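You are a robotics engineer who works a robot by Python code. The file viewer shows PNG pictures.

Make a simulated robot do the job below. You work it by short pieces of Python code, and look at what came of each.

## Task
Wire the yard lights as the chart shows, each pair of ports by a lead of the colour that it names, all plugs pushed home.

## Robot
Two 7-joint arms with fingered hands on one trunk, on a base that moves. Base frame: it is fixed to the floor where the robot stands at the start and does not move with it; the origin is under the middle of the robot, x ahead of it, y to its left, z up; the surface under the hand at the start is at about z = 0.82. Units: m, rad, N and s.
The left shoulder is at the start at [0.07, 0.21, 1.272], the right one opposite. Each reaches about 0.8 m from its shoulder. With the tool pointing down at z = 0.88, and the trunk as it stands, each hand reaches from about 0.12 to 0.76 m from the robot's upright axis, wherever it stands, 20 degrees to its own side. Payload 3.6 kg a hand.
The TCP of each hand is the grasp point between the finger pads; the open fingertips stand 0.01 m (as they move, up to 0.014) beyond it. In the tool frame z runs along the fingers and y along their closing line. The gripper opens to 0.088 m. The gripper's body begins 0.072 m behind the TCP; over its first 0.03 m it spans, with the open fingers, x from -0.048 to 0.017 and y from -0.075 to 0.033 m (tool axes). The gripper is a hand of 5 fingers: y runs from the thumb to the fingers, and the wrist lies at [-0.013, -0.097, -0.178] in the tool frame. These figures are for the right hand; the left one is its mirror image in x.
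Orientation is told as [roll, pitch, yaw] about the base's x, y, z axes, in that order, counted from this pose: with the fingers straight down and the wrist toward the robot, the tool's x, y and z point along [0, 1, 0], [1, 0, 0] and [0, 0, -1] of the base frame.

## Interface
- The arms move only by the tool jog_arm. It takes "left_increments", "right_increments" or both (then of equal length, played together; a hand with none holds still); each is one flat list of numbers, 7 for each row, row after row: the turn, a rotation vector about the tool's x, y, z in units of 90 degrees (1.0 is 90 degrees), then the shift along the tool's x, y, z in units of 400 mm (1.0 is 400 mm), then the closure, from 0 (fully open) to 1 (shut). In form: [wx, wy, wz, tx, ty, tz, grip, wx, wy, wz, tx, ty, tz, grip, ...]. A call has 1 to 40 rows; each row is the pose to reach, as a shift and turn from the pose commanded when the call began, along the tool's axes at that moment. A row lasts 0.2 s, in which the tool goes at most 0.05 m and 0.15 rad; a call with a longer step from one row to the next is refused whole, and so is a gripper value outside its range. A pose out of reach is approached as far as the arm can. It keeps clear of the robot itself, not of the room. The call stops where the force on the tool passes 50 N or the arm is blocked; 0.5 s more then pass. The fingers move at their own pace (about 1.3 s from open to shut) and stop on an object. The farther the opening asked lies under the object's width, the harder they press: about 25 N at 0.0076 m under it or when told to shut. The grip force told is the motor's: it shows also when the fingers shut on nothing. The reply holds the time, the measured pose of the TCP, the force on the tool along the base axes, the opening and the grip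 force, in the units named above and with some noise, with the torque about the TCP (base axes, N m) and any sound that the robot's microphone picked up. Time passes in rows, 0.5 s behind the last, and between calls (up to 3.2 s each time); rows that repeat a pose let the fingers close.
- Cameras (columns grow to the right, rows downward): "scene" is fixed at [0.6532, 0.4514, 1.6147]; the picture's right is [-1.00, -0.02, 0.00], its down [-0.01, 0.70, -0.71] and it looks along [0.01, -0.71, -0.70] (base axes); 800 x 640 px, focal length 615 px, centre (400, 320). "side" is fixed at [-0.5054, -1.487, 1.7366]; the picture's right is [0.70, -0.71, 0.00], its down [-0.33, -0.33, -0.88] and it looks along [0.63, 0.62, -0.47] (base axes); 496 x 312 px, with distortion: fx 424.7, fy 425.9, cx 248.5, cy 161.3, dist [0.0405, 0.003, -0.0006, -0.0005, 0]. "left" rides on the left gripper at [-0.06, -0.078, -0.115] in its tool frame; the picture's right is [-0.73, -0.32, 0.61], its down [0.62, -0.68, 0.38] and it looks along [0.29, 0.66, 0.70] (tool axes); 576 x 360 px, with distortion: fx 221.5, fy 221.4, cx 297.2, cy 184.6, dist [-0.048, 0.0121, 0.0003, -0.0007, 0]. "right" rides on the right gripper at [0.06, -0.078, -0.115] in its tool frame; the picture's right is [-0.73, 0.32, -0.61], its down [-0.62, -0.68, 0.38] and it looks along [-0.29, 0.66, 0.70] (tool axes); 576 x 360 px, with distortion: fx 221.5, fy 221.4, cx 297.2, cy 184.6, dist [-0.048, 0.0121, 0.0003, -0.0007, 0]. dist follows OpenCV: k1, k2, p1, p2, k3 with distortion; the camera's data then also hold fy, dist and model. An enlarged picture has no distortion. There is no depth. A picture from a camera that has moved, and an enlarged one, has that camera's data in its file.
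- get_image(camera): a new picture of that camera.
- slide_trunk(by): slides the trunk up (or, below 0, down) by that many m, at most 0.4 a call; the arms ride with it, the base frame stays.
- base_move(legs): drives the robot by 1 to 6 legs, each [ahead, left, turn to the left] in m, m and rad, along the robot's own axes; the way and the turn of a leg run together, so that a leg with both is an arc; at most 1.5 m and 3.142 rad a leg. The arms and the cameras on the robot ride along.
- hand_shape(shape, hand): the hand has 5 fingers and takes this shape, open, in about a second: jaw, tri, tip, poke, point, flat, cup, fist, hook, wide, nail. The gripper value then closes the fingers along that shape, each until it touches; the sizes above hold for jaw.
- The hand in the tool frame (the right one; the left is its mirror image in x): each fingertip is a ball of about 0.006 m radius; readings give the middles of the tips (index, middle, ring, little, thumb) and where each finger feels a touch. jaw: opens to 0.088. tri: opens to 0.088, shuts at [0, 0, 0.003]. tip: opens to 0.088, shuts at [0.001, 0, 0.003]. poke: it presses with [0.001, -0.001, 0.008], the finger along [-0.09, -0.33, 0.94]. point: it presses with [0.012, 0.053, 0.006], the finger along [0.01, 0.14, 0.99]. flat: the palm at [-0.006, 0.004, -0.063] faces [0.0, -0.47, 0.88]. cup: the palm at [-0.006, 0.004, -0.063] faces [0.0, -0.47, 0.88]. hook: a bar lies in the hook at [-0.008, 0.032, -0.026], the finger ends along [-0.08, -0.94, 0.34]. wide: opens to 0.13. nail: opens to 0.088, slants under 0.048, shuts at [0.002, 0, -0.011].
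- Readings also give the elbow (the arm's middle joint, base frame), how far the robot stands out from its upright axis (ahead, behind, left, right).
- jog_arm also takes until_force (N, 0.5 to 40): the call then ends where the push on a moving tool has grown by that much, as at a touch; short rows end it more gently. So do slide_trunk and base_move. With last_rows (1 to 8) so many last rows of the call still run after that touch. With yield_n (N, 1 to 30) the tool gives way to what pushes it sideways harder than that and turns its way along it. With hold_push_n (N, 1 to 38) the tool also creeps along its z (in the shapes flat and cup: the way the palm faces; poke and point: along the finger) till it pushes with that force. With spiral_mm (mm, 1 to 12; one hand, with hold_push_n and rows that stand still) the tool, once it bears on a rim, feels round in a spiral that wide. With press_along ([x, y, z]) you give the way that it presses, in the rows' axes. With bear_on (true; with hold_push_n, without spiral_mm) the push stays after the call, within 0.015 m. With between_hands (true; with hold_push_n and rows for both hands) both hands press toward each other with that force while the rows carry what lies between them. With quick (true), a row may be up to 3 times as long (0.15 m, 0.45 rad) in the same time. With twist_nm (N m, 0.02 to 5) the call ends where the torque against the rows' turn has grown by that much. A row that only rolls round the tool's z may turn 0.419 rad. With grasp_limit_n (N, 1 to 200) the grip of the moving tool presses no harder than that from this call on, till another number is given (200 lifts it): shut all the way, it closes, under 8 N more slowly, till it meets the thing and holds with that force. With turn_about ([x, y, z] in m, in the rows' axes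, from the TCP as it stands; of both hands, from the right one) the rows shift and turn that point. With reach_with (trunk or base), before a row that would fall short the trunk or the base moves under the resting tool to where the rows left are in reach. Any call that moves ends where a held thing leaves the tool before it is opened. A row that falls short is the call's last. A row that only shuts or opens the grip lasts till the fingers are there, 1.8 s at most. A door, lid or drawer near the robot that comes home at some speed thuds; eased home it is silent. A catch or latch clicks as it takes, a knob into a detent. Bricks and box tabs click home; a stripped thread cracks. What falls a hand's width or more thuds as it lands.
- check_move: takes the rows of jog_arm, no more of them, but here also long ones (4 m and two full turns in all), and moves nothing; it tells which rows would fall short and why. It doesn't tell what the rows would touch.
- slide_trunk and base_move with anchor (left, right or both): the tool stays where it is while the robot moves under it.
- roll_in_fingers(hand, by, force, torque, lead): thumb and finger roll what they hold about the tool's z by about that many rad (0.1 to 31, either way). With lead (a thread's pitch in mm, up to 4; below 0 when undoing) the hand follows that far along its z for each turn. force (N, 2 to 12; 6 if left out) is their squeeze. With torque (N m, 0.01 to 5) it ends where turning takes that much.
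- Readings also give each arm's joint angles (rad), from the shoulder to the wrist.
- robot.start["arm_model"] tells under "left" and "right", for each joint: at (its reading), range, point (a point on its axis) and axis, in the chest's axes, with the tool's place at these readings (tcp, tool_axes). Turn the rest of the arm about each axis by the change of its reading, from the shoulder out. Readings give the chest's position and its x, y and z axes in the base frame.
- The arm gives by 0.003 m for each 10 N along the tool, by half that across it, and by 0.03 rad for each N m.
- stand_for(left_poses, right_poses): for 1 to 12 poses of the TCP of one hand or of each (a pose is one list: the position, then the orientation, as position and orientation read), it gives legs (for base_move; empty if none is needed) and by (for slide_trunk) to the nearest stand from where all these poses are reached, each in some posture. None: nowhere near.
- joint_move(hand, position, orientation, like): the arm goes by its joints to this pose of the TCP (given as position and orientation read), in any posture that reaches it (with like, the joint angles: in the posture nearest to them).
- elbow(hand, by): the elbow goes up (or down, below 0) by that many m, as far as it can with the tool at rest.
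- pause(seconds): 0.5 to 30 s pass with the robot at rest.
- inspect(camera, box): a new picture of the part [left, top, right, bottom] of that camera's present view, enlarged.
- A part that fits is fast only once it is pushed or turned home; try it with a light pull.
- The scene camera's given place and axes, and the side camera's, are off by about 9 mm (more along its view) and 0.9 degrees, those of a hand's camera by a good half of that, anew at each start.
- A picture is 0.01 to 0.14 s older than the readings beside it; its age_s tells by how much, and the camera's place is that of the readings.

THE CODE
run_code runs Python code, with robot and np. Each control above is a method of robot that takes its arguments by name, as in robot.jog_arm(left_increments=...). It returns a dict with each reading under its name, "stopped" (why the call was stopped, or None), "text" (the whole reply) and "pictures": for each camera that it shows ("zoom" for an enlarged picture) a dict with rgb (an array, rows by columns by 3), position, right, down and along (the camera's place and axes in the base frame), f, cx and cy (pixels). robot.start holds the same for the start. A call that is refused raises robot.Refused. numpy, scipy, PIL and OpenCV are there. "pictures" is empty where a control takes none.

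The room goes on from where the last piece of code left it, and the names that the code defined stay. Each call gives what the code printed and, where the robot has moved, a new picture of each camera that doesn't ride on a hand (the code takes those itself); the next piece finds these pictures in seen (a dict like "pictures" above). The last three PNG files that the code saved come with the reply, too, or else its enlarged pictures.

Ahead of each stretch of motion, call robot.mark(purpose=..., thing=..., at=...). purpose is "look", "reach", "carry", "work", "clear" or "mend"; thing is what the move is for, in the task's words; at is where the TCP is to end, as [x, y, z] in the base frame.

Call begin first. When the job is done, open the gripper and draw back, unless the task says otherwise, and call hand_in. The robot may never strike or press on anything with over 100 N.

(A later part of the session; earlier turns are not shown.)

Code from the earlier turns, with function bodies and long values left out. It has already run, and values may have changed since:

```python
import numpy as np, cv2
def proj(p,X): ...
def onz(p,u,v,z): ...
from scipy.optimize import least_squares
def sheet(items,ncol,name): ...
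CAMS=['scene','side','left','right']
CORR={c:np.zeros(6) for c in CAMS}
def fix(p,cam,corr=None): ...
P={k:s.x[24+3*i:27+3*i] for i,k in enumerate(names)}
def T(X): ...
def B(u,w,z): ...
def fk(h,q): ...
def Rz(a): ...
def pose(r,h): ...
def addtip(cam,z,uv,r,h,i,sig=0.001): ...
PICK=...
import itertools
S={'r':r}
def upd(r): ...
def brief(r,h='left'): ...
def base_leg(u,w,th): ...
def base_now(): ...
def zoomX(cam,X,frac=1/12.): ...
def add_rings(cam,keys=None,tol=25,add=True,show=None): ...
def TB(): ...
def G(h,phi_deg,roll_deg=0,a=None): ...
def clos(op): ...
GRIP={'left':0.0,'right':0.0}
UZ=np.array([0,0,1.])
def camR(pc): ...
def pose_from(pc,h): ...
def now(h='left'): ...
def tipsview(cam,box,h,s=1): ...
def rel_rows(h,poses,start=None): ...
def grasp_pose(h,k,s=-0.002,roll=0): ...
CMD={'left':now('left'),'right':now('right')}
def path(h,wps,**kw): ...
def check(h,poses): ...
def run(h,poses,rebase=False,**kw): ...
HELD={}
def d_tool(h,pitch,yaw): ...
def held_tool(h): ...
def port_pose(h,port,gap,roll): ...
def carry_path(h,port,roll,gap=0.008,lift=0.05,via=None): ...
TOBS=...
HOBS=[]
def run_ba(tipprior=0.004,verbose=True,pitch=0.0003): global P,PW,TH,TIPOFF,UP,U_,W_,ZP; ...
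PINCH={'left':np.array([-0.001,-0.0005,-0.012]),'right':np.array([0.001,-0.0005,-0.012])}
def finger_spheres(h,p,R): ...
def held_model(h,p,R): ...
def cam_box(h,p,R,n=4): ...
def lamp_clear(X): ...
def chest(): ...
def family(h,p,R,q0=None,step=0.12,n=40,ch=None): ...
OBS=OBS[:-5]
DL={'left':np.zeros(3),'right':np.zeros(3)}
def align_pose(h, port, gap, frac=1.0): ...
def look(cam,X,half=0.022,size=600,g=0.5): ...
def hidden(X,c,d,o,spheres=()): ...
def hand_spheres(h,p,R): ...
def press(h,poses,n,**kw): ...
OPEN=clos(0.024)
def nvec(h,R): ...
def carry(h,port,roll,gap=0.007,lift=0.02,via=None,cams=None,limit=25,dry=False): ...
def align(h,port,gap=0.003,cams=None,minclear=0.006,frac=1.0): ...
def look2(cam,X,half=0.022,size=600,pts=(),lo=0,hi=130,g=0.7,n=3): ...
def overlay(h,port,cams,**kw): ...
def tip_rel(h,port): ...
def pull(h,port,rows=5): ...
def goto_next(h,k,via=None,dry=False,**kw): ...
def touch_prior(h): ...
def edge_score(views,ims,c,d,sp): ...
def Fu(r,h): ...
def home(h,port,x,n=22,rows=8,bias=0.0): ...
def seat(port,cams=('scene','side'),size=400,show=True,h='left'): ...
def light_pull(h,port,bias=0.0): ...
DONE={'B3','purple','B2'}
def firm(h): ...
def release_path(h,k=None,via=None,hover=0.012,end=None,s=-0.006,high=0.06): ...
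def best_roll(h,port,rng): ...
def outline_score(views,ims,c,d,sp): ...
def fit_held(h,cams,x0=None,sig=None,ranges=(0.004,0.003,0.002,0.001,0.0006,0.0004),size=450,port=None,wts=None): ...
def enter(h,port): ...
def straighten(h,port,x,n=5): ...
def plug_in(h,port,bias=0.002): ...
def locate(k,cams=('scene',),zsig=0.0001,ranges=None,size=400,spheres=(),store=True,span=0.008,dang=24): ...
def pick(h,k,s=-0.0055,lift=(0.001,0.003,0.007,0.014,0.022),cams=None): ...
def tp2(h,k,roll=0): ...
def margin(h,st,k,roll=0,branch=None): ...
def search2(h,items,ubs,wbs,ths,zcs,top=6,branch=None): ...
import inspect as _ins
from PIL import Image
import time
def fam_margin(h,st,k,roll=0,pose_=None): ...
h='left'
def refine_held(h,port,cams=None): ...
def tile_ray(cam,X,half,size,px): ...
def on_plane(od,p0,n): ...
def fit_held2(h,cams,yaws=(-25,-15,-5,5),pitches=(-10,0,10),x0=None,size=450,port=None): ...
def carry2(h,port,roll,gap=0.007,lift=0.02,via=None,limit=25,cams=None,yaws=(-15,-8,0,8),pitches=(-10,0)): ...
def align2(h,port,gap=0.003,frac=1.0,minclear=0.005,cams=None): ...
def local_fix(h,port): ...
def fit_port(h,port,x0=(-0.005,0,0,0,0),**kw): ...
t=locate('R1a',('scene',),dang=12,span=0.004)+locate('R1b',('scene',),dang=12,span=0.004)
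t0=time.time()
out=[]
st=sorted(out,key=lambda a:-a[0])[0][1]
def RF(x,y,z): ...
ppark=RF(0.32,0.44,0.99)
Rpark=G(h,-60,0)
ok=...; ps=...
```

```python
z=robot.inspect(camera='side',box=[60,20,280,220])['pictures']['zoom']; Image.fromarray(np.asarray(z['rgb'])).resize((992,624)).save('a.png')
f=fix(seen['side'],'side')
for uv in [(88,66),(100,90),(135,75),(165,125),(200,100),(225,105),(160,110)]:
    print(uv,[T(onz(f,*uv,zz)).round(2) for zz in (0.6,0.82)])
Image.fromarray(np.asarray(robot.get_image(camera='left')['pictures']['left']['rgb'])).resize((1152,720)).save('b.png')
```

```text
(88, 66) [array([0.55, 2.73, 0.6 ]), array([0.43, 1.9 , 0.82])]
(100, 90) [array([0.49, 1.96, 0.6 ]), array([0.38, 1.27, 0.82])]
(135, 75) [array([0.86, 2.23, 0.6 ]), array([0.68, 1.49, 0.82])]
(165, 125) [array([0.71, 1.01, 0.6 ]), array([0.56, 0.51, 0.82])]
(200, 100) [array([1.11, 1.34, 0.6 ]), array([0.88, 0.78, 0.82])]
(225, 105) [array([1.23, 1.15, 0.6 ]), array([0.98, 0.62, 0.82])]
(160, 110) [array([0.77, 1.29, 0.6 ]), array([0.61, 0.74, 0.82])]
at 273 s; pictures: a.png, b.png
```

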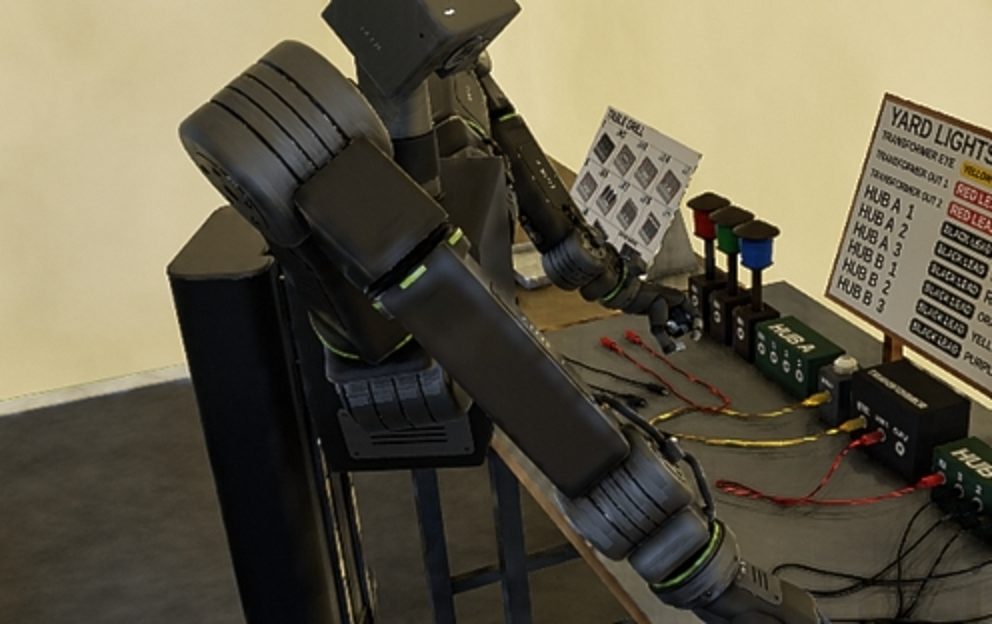

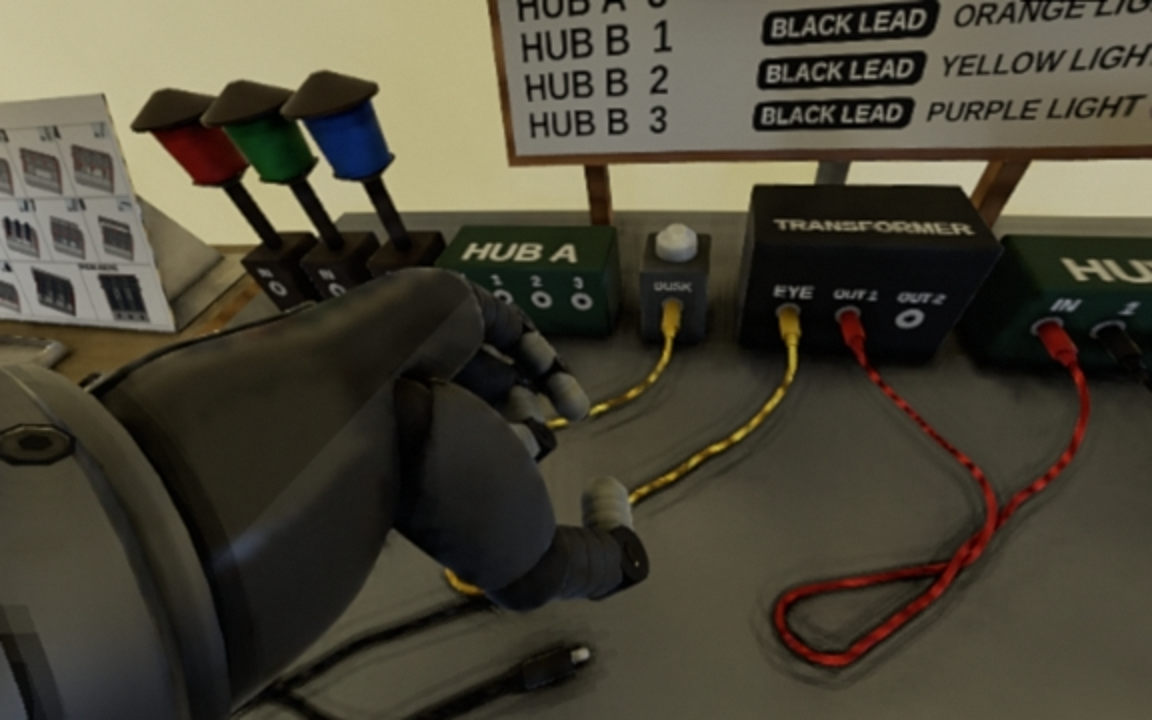

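```python
robot.mark(purpose='reach',thing='plug of the red lead',at=list(B(0.77,0.325,0.83)))
r=upd(robot.base_move(legs=[base_leg(0.19,0.115,27)])); brief(r,'right'); print(base_now())
if not r['stopped']:
    r=upd(robot.hand_shape(shape='nail',hand='right')); brief(r,'right'); print(r['right_fingertips'])
for hh in ('left','right'): CMD[hh]=now(hh)
GRIP['right']=0.0
h='right'
add_rings('right',add=False)
Image.fromarray(np.asarray(robot.get_image(camera=h)['pictures'][h]['rgb'])).resize((1152,720)).save('b.png')
print([(c,sum(o[1]==c for o in OBS)) for c in CAMS],[(t_[0],t_[7]) for t_ in TOBS],len(HOBS),CORR['right'])
```

```text
t 276.4 stop None tcp(u,w,z) [ 0.7005 -0.1255  1.122 ] F [-0.1  0.2  0.1] open 0.0874 grip 0.1 q [0.129, 2.527, -0.853, 2.251, 0.374, 0.119, 1.768]
(array([0.1875, 0.1109]), 28.14)
t 277.4 stop None tcp(u,w,z) [ 0.7023 -0.127   1.1201] F [ 0.5 -0.7  0.9] open 0.0861 grip 0.1 q [0.129, 2.527, -0.853, 2.251, 0.374, 0.119, 1.768]
[[-0.0002, 0.0481, 0.0021], [-0.0089, -0.0028, -0.0382], [-0.0211, -0.0055, -0.0443], [-0.03, -0.008, -0.0457], [-0.0001, -0.0503, 0.0012]]
right {'red': [-1.9, -1.8], 'green': [-1.8, -1.6], 'blue': [-1.9, -1.3], 'AIN': [-2.2, -1.1], 'A1': [-2.2, -1.0], 'A2': [-2.2, -1.0], 'A3': [-2.3, -0.9]}
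[('scene', 18), ('side', 18), ('left', 37), ('right', 9)] [('scene', 'left'), ('scene', 'left'), ('scene', 'right'), ('scene', 'right'), ('side', 'right'), ('side', 'right'), ('side', 'right'), ('side', 'right'), ('left', 'left'), ('left', 'left'), ('right', 'right')] 4 [ 0.00223343  0.00555426  0.00016442  0.00373306 -0.00199296  0.00559031]
at 277 s; pictures: scene, side, b.png
```

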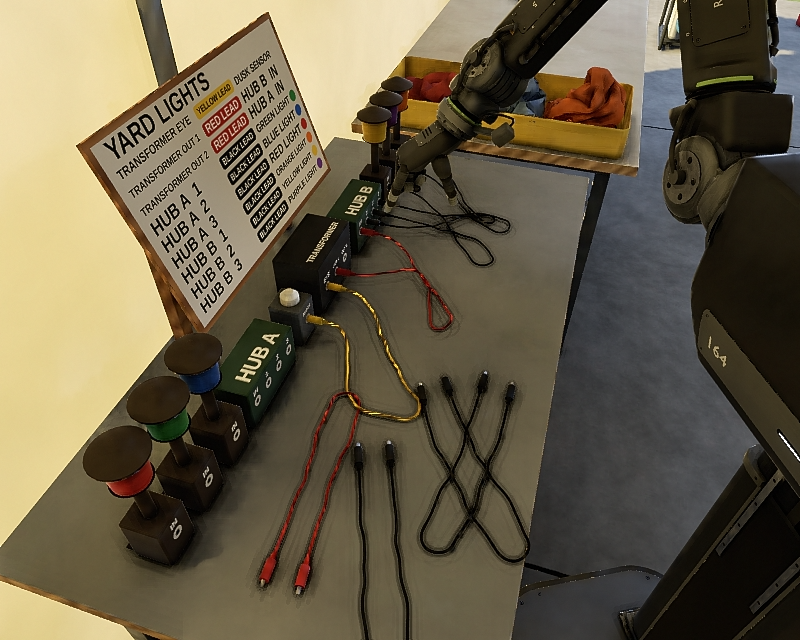

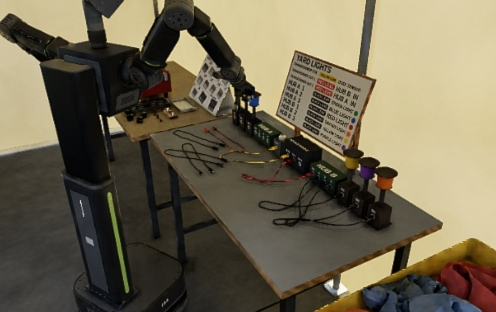

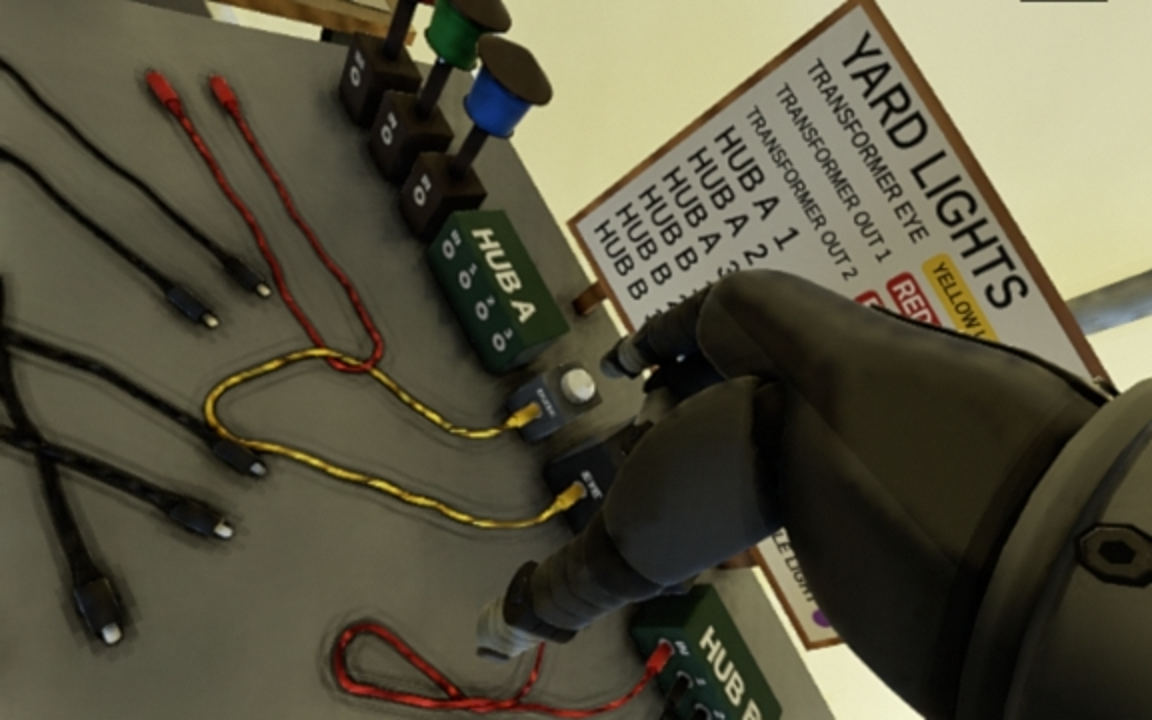

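```python
def cal_right():
    ob=[o for o in OBS if o[1]=='right']; groups=sorted({tuple(np.round(o[2]['position'],2)) for o in ob}); gi={g:i for i,g in enumerate(groups)}
    def f(x):
        c=x[:6]; Gp=x[6:].reshape(-1,6); res=[c[:3]/np.radians(0.42),c[3:]/np.array([.0036,.0036,.0054]),(Gp/np.array([.002]*3+[.0006]*3)).ravel()]
        for k,_,z,uv in ob:
            q=fix(z,'right',c+Gp[gi[tuple(np.round(z['position'],2))]]); d=(P[k]-q['position'])@q['along']; res.append((proj(q,P[k])-uv)/max(0.7,0.00015*z['f']/d))
        for z,X,uv,sig,g in RX:
            q=fix(z,'right',c+(Gp[gi[g]] if g in gi else 0)); d=(X-q['position'])@q['along']; res.append((proj(q,X)-uv)*d/z['f']/sig)
        return np.concatenate(res)
    s=least_squares(f,np.concatenate([CORR['right'],np.zeros(6*len(groups))]),loss='soft_l1',x_scale=0.001); CORR['right']=s.x[:6].copy()
    cov=np.linalg.inv(s.jac.T@s.jac); sd=np.sqrt(np.diag(cov))[:6]
    print('right',np.degrees(s.x[:3]).round(2),(s.x[3:6]*1000).round(1),'sd',np.degrees(sd[:3]).round(2),(sd[3:]*1000).round(1),'cost',round(s.cost,1),'groups',len(groups)); print(np.round(np.c_[np.degrees(s.x[6:].reshape(-1,6)[:,:3]),s.x[6:].reshape(-1,6)[:,3:]*1000],2).tolist())
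    if RX: print('extra res',s.fun[-2*len(RX):].round(1))
RX=[]
add_rings('right',keys=['red','green','blue','AIN','A1','A2','A3']); cal_right(); add_rings('right',add=False,keys=['red','green','blue','AIN','A1','A2','A3'])
locate('R1a',('scene','side'),dang=0,span=0.0); locate('R1b',('scene','side'),dang=0,span=0.0)
CMD[h]=now(h)
O20=1-0.020/0.088
pg,Rg=grasp_pose(h,'R1a',s=-0.006); pg[2]+=0.8288-PICK['R1a'][3]
for via in ([],[(B(0.72,0.15,1.0),G(h,105,0,20),0.5)]):
    ps=path(h,via+[(pg+0.075*UZ,Rg,O20),(pg+0.035*UZ,Rg,O20)],blend=0.4); ps+=[ps[-1]]
    print(len(ps),check(h,ps+[(pg,Rg,O20)]),min(lamp_clear(cam_box(h,p,R)) for p,R,_ in ps))
```

```text
right {'red': [-1.9, -1.8], 'green': [-1.8, -1.6], 'blue': [-1.9, -1.3], 'AIN': [-2.2, -1.1], 'A1': [-2.2, -1.0], 'A2': [-2.2, -1.0], 'A3': [-2.3, -0.9]}
right [ 0.09  0.21 -0.08] [ 5.9 -2.1  6.1] sd [0.22 0.27 0.1 ] [2.6 1.9 1.4] cost 3.1 groups 2
[[0.03, -0.06, 0.05, -0.16, -0.16, 0.05], [-0.03, 0.08, -0.06, 0.26, 0.1, 0.0]]
right {'red': [-0.9, -1.0], 'green': [-0.7, -0.8], 'blue': [-0.8, -0.6], 'AIN': [-0.9, -0.5], 'A1': [-0.9, -0.5], 'A2': [-0.9, -0.5], 'A3': [-1.0, -0.5]}
R1a ('scene', 'side') [0.7691 0.3251 0.8275] 93.7 score 4.36
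R1b ('scene', 'side') [0.7224 0.3193 0.8275] 97.9 score 4.19
16 right hand would fall short: row 10, 11, 12, 13, 14, 15, 16, 17 (row 10: joint 1, 2 at its end (1 is at the shoulder); short by 0.012 m and 0.017 rad; another posture of the arm reaches the last pose; with reach_with the robot looks for a place from which the rows are in reach)
right fingertips at the last pose, as now bent (base frame): [[0.877, 0.088, 0.817], [0.821, 0.071, 0.846], [0.815, 0.058, 0.844], [0.811, 0.05, 0.841], [0.781, 0.108, 0.818]] 0.18235675877509896
16 right hand would fall short: row 10, 11, 12, 13, 14, 15, 16, 17 (row 10: joint 1, 2 at its end (1 is at the shoulder); short by 0.007 m and 0.017 rad; another posture of the arm reaches the last pose; with reach_with the robot looks for a place from which the rows are in reach)
right fingertips at the last pose, as now bent (base frame): [[0.877, 0.088, 0.817], [0.821, 0.071, 0.846], [0.815, 0.058, 0.844], [0.811, 0.05, 0.841], [0.781, 0.108, 0.818]] 0.18234348397886332
at 277 s; pictures: scene, side, 2426_zoom.png, 2428_zoom.png, 2430_zoom.png
```

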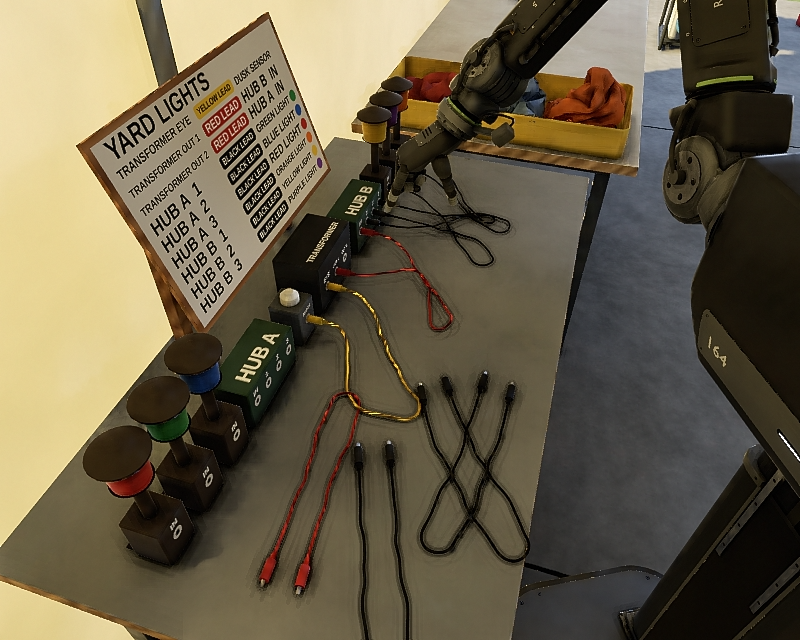

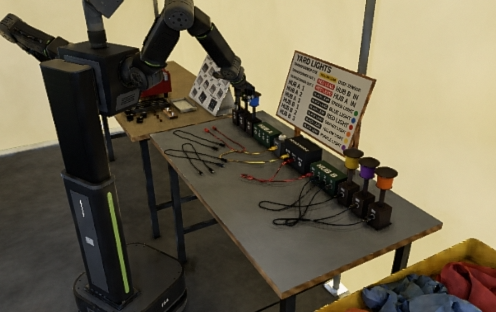

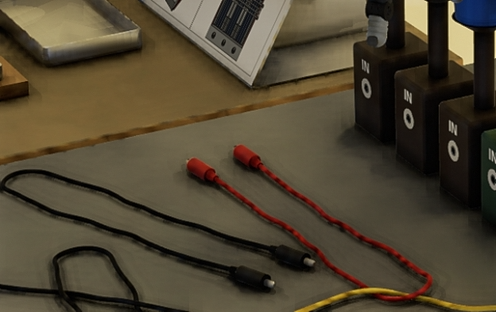

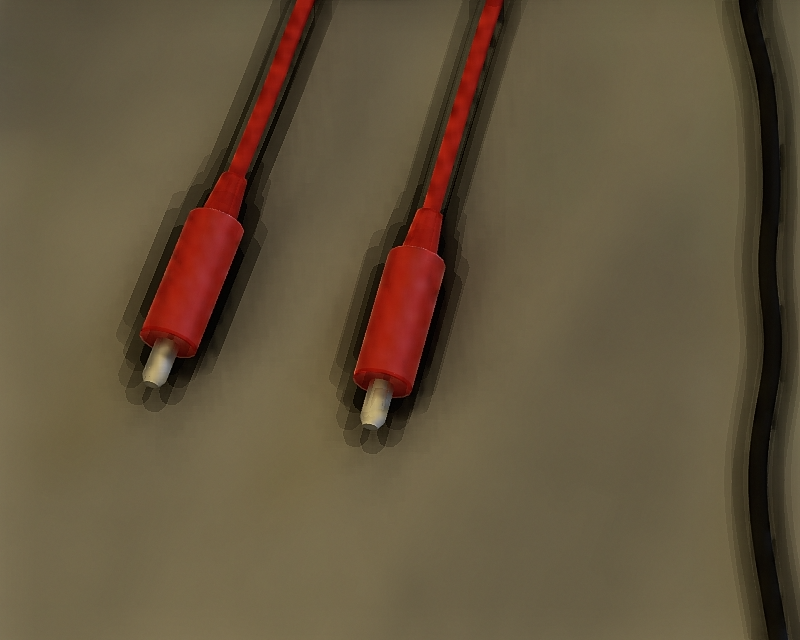

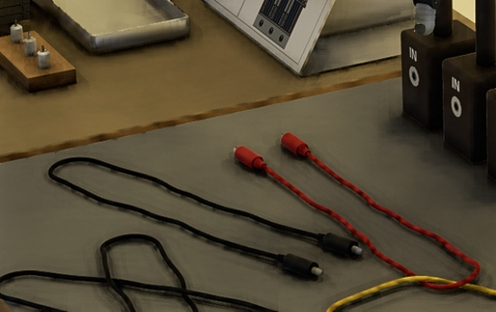

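```python
for via in ([(B(0.72,-0.08,0.95),G(h,100,0,25),0.5)],[(B(0.76,-0.08,0.95),G(h,90,0,33),0.5)],[(B(0.76,0.0,0.94),G(h,80,0,33),0.5)],[(B(0.78,-0.05,0.98),G(h,70,0,33),0.5)],[(B(0.78,0.05,0.96),G(h,60,0,33),0.5)]):
    ps=path(h,via+[(pg+0.075*UZ,Rg,O20),(pg+0.035*UZ,Rg,O20)],blend=0.4); ps+=[ps[-1]]
    print(len(ps),check(h,ps+[(pg,Rg,O20)])[:130])
qs=family(h,pg+0.06*UZ,Rg,n=25)
q0=np.array(S['r'][h+'_joint angles']); c_,C_=chest()
for q,mg,el in qs[::3]:
    tr=[T(c_+C_@fk(h,q0+(q-q0)*s)[0]) for s in np.linspace(0,1,11)]
    print(q.round(2),round(mg,2),'elbow',T(c_+C_@el).round(2),'max u',round(max(t_[0] for t_ in tr),3),'min z',round(min(t_[2] for t_ in tr),3))
```

```text
17 every row is in reach
18 every row is in reach
17 every row is in reach
19 every row is in reach
18 every row is in reach
[ 1.51  0.34 -2.41  1.4   0.23 -0.58  2.9 ] 0.1 elbow [0.64 0.02 1.24] max u 0.77 min z 0.825
[ 1.27  0.5  -1.98  1.4   0.29 -0.66  2.42] 0.58 elbow [ 0.64 -0.03  1.18] max u 0.779 min z 0.848
[ 0.97  0.54 -1.49  1.4   0.29 -0.74  2.  ] 0.67 elbow [ 0.61 -0.05  1.12] max u 0.813 min z 0.866
[ 0.67  0.45 -0.99  1.4   0.24 -0.82  1.6 ] 0.6 elbow [ 0.56 -0.05  1.06] max u 0.836 min z 0.875
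[ 0.44  0.22 -0.53  1.4   0.15 -0.88  1.17] 0.53 elbow [ 0.5  -0.02  1.01] max u 0.856 min z 0.878
[ 0.34 -0.1  -0.1   1.4   0.02 -0.91  0.72] 0.31 elbow [0.44 0.04 1.  ] max u 0.884 min z 0.878
[ 1.32  0.48 -2.05  1.4  -2.86  0.65 -0.65] 0.01 elbow [ 0.64 -0.02  1.19] max u 0.77 min z 0.831
[ 1.02  0.54 -1.57  1.4  -2.85  0.73 -1.08] 0.01 elbow [ 0.61 -0.05  1.13] max u 0.77 min z 0.852
at 277 s; pictures: scene, side
```

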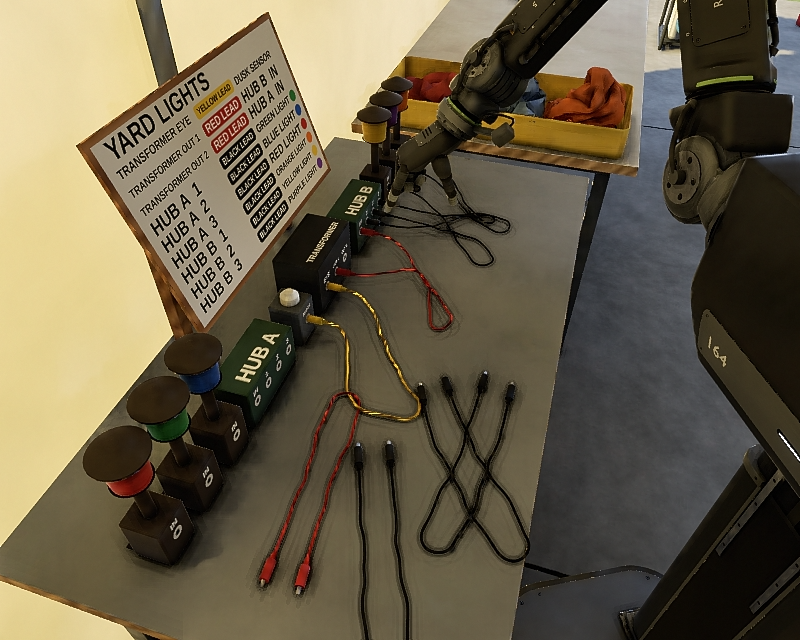

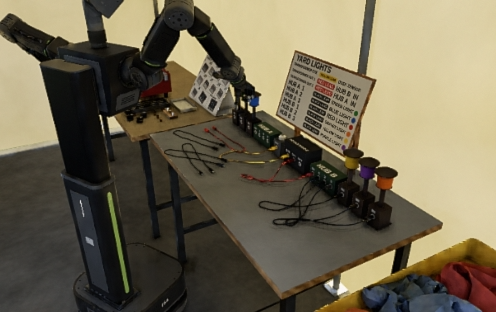

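```python
ps=path(h,[(B(0.76,0.0,0.95),G(h,82,0,33),0.5),(pg+0.085*UZ,Rg,O20),(pg+0.04*UZ,Rg,O20)],blend=0.45); ps+=[ps[-1]]
c=check(h,ps+[(pg,Rg,O20)]); print(len(ps),c[:130])
if c=='every row is in reach':
    robot.mark(purpose='reach',thing='plug of the red lead',at=list(ps[-1][0]))
    r=run(h,ps); print(r[h+'_fingertips'])
    add_rings('right',keys=['red','green','blue','AIN','A1','A2','A3']); cal_right(); add_rings('right',add=False,keys=['red','green','blue','AIN','A1','A2','A3'])
    pn,Rn=now(h); print(PICK['R1a'],PICK['R1b'])
    t=locate('R1a',(h,),size=500,spheres=finger_spheres(h,pn,Rn),dang=0,span=0.004,store=False)+locate('R1b',(h,),size=500,spheres=finger_spheres(h,pn,Rn),dang=0,span=0.004,store=False)
    sheet(t,2,'a.png')
    Image.fromarray(np.asarray(robot.get_image(camera=h)['pictures'][h]['rgb'])).resize((1152,720)).save('b.png')
```

```text
17 every row is in reach
t 282.0 stop None tcp(u,w,z) [0.77   0.325  0.8586] F [0.6 0.2 0.3] open 0.0203 grip 0.1 q [0.606, 0.412, -0.929, 1.363, 0.192, -0.785, 1.552]
   right joints allow a turn about the tool's z of: [1.745, -1.745]
   now [0.7684 0.3243 0.8582] now-cmd mm [-1.3 -0.5 -0. ] deg [-0.   -0.06  0.07]
[[0.002, 0.0169, -0.01], [-0.0071, -0.0037, -0.0399], [-0.0207, -0.0065, -0.0459], [-0.0288, -0.0063, -0.0514], [0.0016, -0.0172, -0.0104]]
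right {'red': [2.1, 1.7]}
right [ 0.08  0.38 -0.1 ] [ 3.6 -2.5  4.7] sd [0.17 0.21 0.11] [1.6 1.2 1.3] cost 5.4 groups 3
[[-0.02, -0.03, 0.1, -0.03, 0.02, 0.13], [-0.04, 0.17, -0.07, 0.73, 0.42, -0.04], [0.07, -0.05, -0.02, -0.46, -0.59, -0.04]]
right {'red': [0.7, 1.0]}
(np.float64(0.7691035699795407), np.float64(0.3250754387795116), np.float64(93.74718088650242), 0.8275) (np.float64(0.722405056866387), np.float64(0.3193205018970332), np.float64(97.91902348645655), 0.8275)
R1a ('right',) [0.7677 0.3243 0.8275] 92.5 score 1.91
R1b ('right',) [0.7212 0.3183 0.8275] 97.9 score 2.13
at 282 s; pictures: scene, side, a.png, b.png
```

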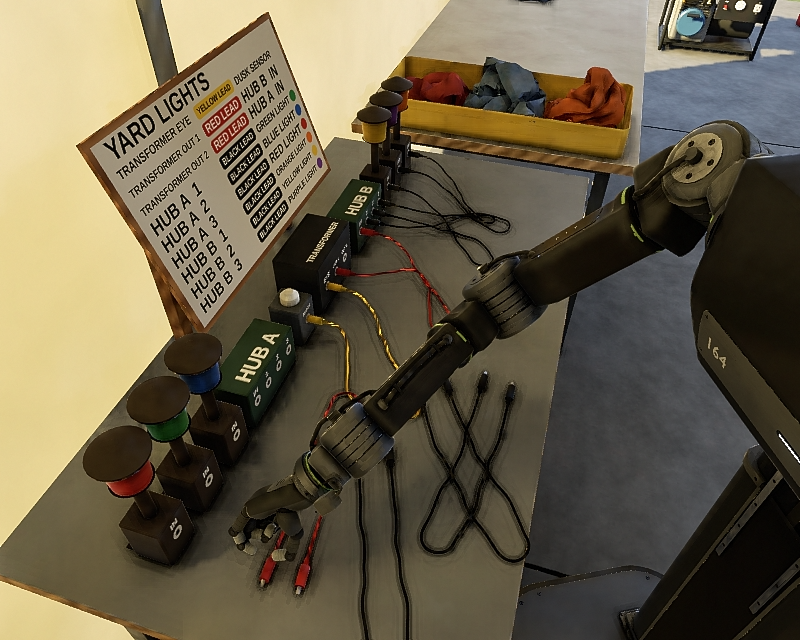

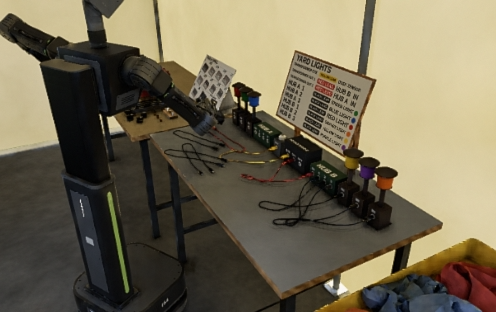

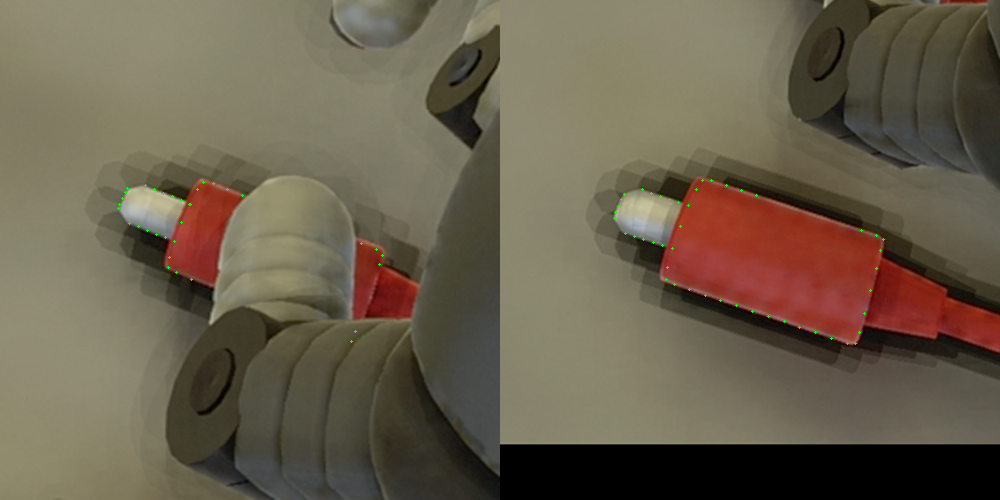

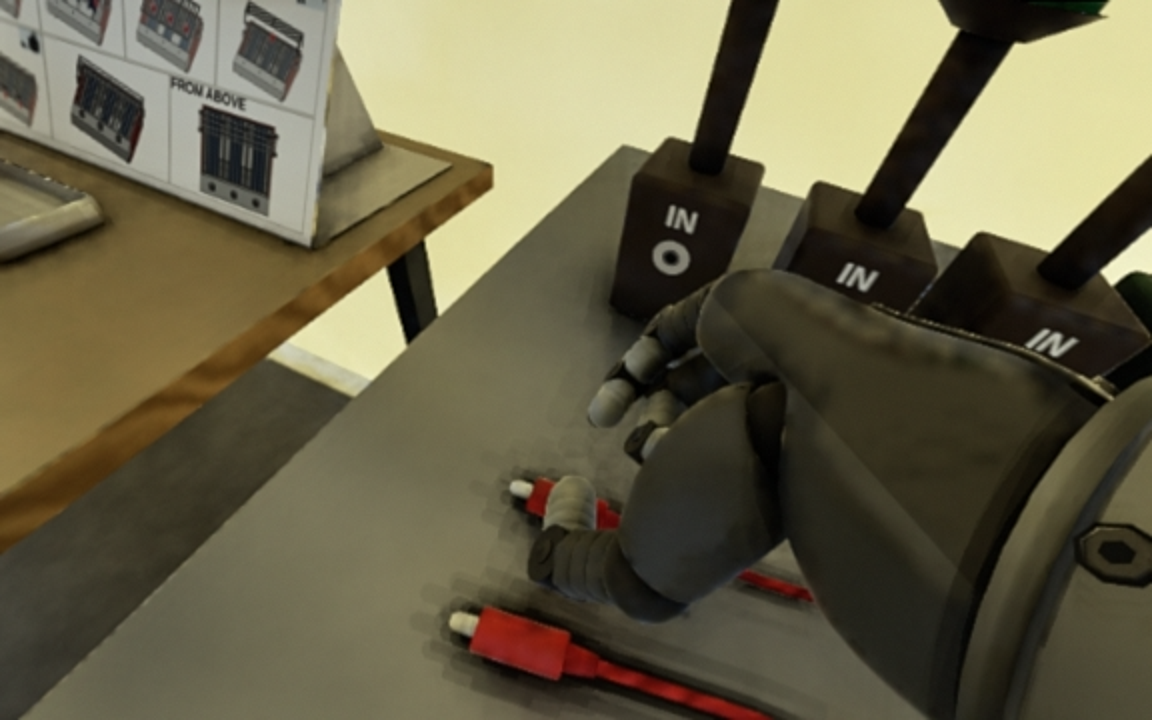

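```python
def tipview(hh,i,size=400,half=0.014):
    pn,Rn=now(hh); ft=np.array(S['r'][hh+'_fingertips'][i]); X=pn+Rn@ft
    pc=fix(robot.get_image(camera=hh)['pictures'][hh],hh); v=X-pc['position']; v/=np.linalg.norm(v); a=np.cross(v,pc['right']); a/=np.linalg.norm(a); b=np.cross(v,a)
    an=np.linspace(0,2*np.pi,32,endpoint=False); im=look2(hh,X,half=half,size=size,pts=[(X+0.006*(np.cos(an)[:,None]*a+np.sin(an)[:,None]*b),(255,0,0)),(X,(255,0,0))],hi=170)
    return im[:,::-1].copy() if hh=='left' else im
DL['left']=np.zeros(3); DL['right']=np.zeros(3)
pn,Rn=now(h); g=tuple(np.round(robot.get_image(camera=h)['pictures'][h]['position'],2))
for k,uw in (('R1a',(0.7677,0.3243)),('R1b',(0.7212,0.3183))):
    z=zoomX(h,B(*uw,0.8275),frac=1/6.); RX.append((z,B(*PICK[k][:2],0.8275),proj(fix(z,h),B(*uw,0.8275)),0.0005,tuple(np.round(z['position'],2))))
cal_right()
sheet([tipview('left',0),tipview('left',4),tipview('right',0),tipview('right',4)],4,'a.png'); print(S['r']['left_fingertips'],S['r']['right_fingertips'])
```

```text
right [ 0.12  0.32 -0.09] [ 4.1 -2.3  5.5] sd [0.16 0.17 0.1 ] [1.3 1.2 0.8] cost 5.9 groups 3
[[-0.01, -0.02, 0.08, 0.02, 0.09, 0.0], [-0.04, 0.15, -0.07, 0.74, 0.46, -0.11], [0.07, -0.06, -0.01, -0.55, -0.94, 0.16]]
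extra res [ 0.4 -0.3 -0.3 -0.2]
[[-0.0018, 0.0181, -0.0113], [0.0067, -0.0034, -0.0401], [0.0207, -0.0048, -0.0472], [0.031, -0.0063, -0.052], [-0.0009, -0.0197, -0.013]] [[0.002, 0.0169, -0.01], [-0.0071, -0.0037, -0.0399], [-0.0207, -0.0065, -0.0459], [-0.0288, -0.0063, -0.0514], [0.0016, -0.0172, -0.0104]]
at 282 s; pictures: a.png
```

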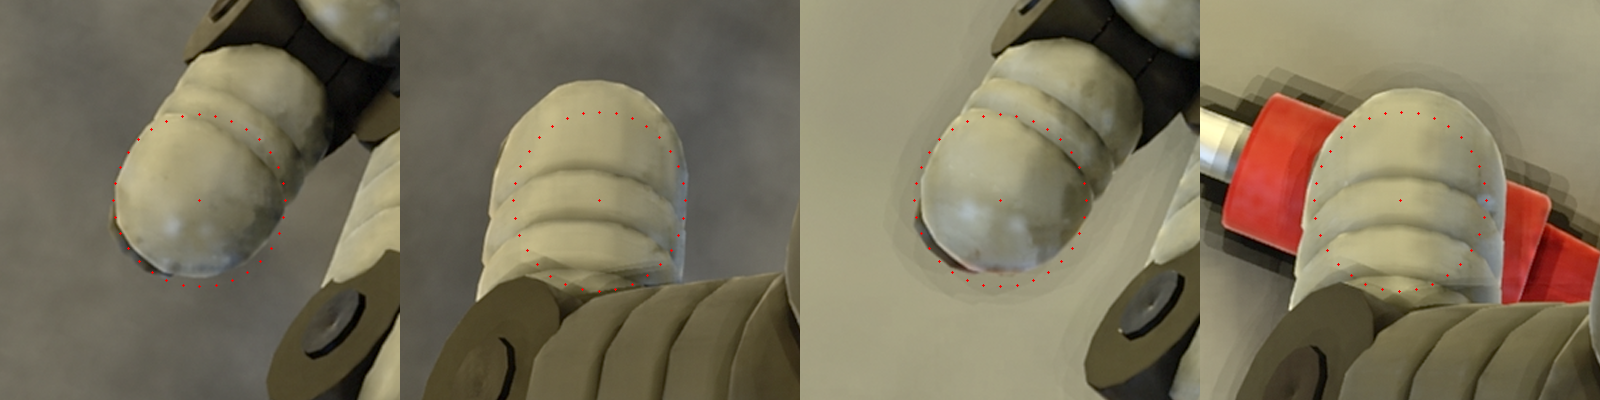

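```python
pn,Rn=now(h); X=pn+Rn@np.array([0.004,-0.025,-0.015])
grid=[(pn+np.array([[0.002,y,z] for y in np.arange(-0.05,0.001,0.005) for z in (-0.01,-0.02,-0.03)])@Rn.T,(255,0,0))]
a=look2('scene',X,half=0.045,size=900,pts=grid,hi=170); Image.fromarray(a).save('a.png')
```

```text
at 282 s; pictures: a.png
```

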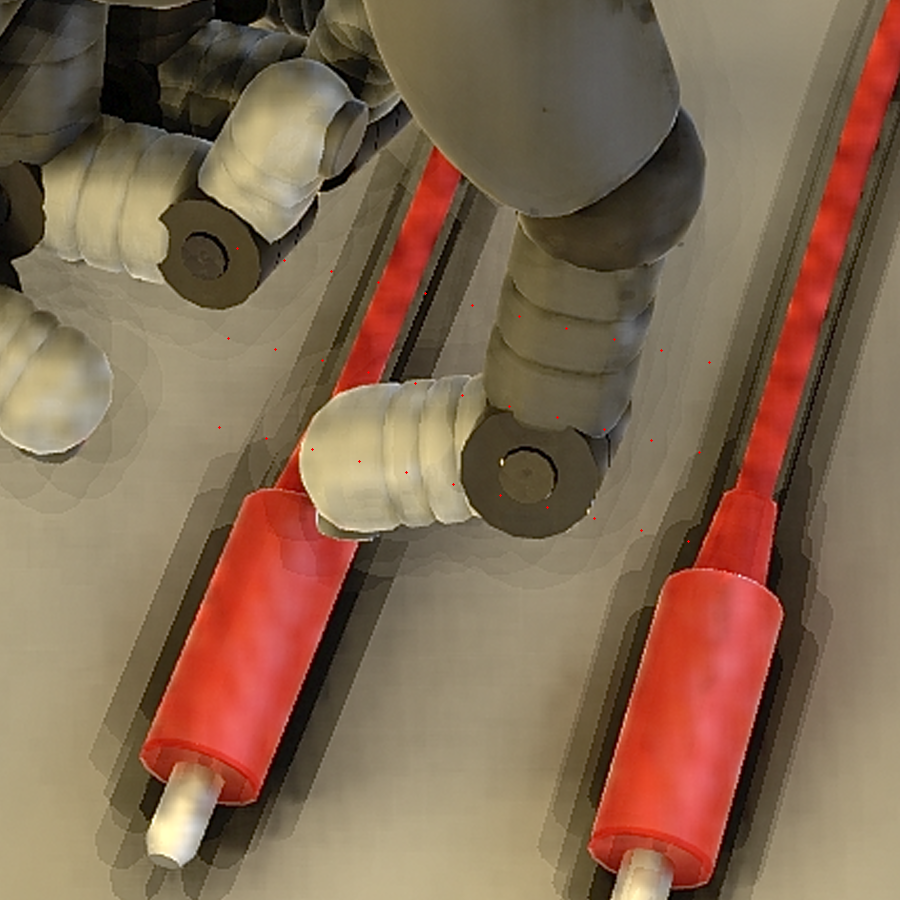

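```python
PINCH['right']=np.array([0.0015,-0.001,-0.0113])
pg,Rg=grasp_pose(h,'R1a',s=-0.005); pg[2]+=0.8288-PICK['R1a'][3]; pn,Rn=now(h); off=0.7*(CMD[h][0]-pn); off[2]=0
ps=[(pg+off+dz*UZ,Rg,O20) for dz in (0.032,0.022,0.015,0.013,0.013)]
robot.mark(purpose='reach',thing='plug of the red lead',at=list(pg))
r=run(h,ps); pn,Rn=now(h); old=PICK['R1a']
t=locate('R1a',(h,),size=450,spheres=finger_spheres(h,pn,Rn),dang=0,span=0.004)
t+=locate('R1a',('scene',),size=450,spheres=finger_spheres(h,pn,Rn),dang=0,span=0.0,store=False)
add_rings('right',keys=['red','green']); sheet(t,2,'a.png')
c=B(*PICK['R1a'][:2],0.8275); print('plug in tool',(Rn.T@(c-pn)).round(4))
```

```text
t 283.3 stop None tcp(u,w,z) [0.7724 0.3256 0.8313] F [ 0.4  0.8 -0.4] open 0.0203 grip 0.1 q [0.604, 0.38, -0.956, 1.251, 0.162, -0.693, 1.574]
   right joints allow a turn about the tool's z of: [1.571, -1.571]
   now [0.7718 0.3249 0.8303] now-cmd mm [ 0.9 -0.6 -1.2] deg [-0.03  0.02  0.06]
R1a ('right',) [0.7696 0.3244 0.8275] 93.8 score 2.13
R1a ('scene',) [0.769  0.3251 0.8275] 93.7 score 2.06
right {'green': [0.6, 0.3]}
plug in tool [-0.0018 -0.0022  0.0022]
at 283 s; pictures: scene, side, a.png
```

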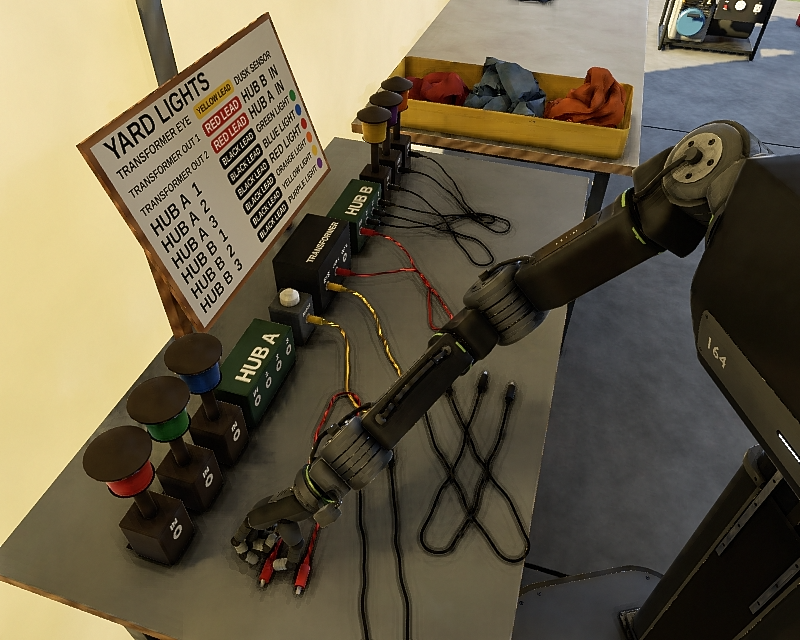

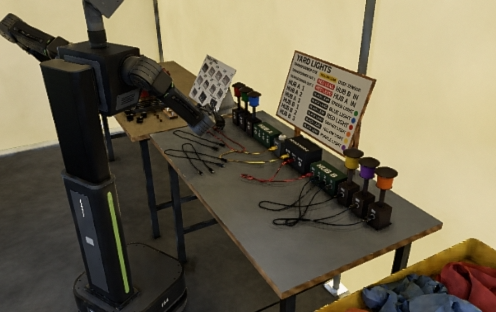

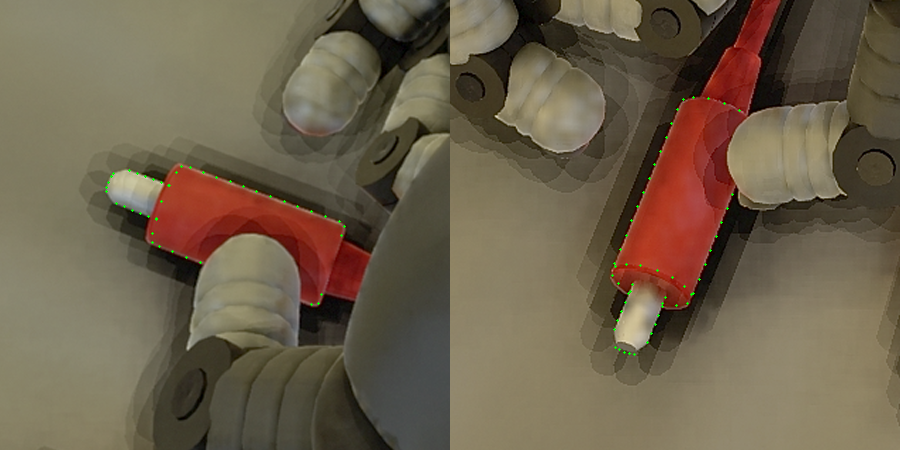

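```python
t=pick(h,'R1a',s=-0.005,cams=(h,'scene'))
if t:
    sheet(t,2,'a.png'); firm(h)
    for via in ([(B(0.77,0.15,0.93),G(h,70,8)),(B(0.77,-0.15,0.93),G(h,25,25))],[(B(0.77,0.15,0.93),G(h,55,8)),(B(0.77,-0.15,0.93),G(h,10,25))],[(B(0.77,0.15,0.93),G(h,85,0)),(B(0.77,-0.15,0.93),G(h,35,15))]):
        carry(h,'out2',35,via=via,dry=True)
```

```text
t 285.6 stop stopped in row 8 (right hand): the force on the tool changed by as much as was asked; the commanded pose now lies on the row's line, as far along as the tool got tcp(u,w,z) [0.7719 0.3225 0.818 ] F [ 0.5 -0.6 -0.1] open 0.0206 grip 0.0 q [0.59, 0.365, -0.951, 1.208, 0.143, -0.656, 1.576]
   right_touch: [-, [-0.0094, -0.0015, -0.0214], -, -, -] | right joints allow a turn about the tool's z of: [1.571, -1.396] | stopped in row 8 (right hand): the force on the tool changed by as much as was asked; the commanded pose now lies on the row's line, as far along as the tool got
   now [0.7701 0.3238 0.8154] now-cmd mm [ 0.1 -0.9  0.9] deg [0.02 0.   0.04]
touch height -3.2
t 287.2 stop None tcp(u,w,z) [0.7702 0.3222 0.8158] F [ 0.3 -0.4  1.9] open 0.0097 grip 3.3 q [0.59, 0.363, -0.951, 1.201, 0.143, -0.649, 1.576]
   left_mean force: [-0.06, -0.22, 0.13] | right_mean force: [0.26, 0.08, 1.65] | right_touch: [[0.0028, 0.0045, -0.0109], -, -, -, [0.0025, -0.01, -0.0112]] | right joints allow a turn about the tool's z of: [1.571, -1.396]
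   now [0.7709 0.3228 0.8172] now-cmd mm [ 0.8 -1.   3. ] deg [-0.13 -0.12  0.01]
t 288.7 stop None tcp(u,w,z) [0.7712 0.3242 0.8384] F [ 0.6 -0.7  0.1] open 0.008 grip 2.9 q [0.599, 0.391, -0.941, 1.288, 0.171, -0.723, 1.56]
   right_touch: [[0.003, 0.0039, -0.0097], -, -, -, [0.0017, -0.0077, -0.0118]] | right joints allow a turn about the tool's z of: [1.571, -1.571]
   now [0.7701 0.3248 0.8384] now-cmd mm [-0.   1.   2.2] deg [-0.05 -0.04  0.03]
touch prior [ -1.9   0.8 -10.9]
starts [(3.34, -5), (4.01, -1), (4.01, 0), (4.03, 1), (4.05, 2)]
held s,y,n mm [ 5.  -1.5  2.2] pitch,yaw [1.4 2.1] tip [0.768  0.3494 0.8494] dir [-0.031  0.999 -0.025]
24 every row is in reach lamp clearance 167
24 every row is in reach lamp clearance 162
25 every row is in reach lamp clearance 181
at 289 s; pictures: scene, side, a.png
```

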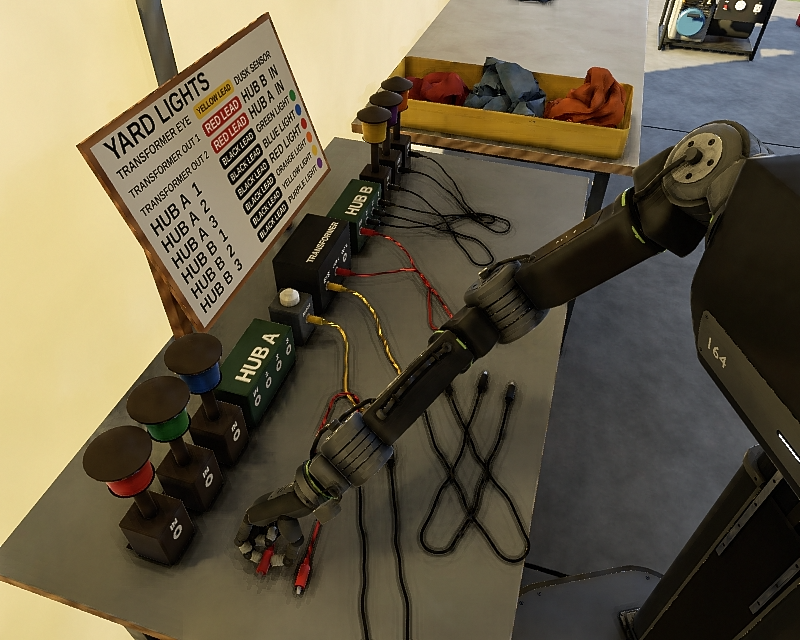

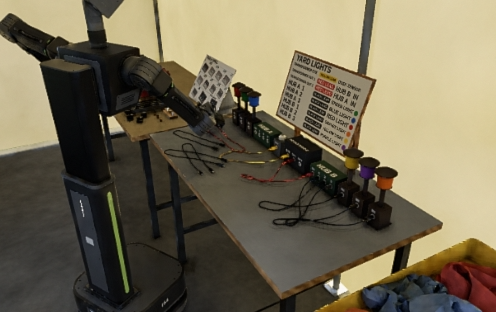

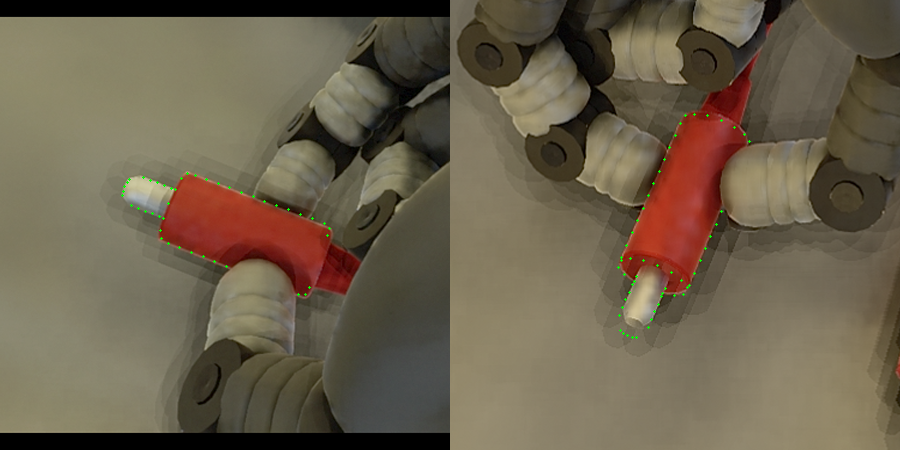

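```python
V=[[(B(0.775,0.17,0.92),G(h,88,0)),(B(0.775,-0.14,0.93),G(h,62,6)),(B(0.785,-0.265,0.90),G(h,18,27))],
   [(B(0.775,0.17,0.92),G(h,85,0)),(B(0.775,-0.14,0.93),G(h,50,8)),(B(0.785,-0.265,0.90),G(h,12,28))]]
for via in V: carry(h,'out2',35,via=via,dry=True,gap=0.008)
```

```text
28 every row is in reach lamp clearance 177
26 every row is in reach lamp clearance 178
at 289 s; pictures: scene, side
```

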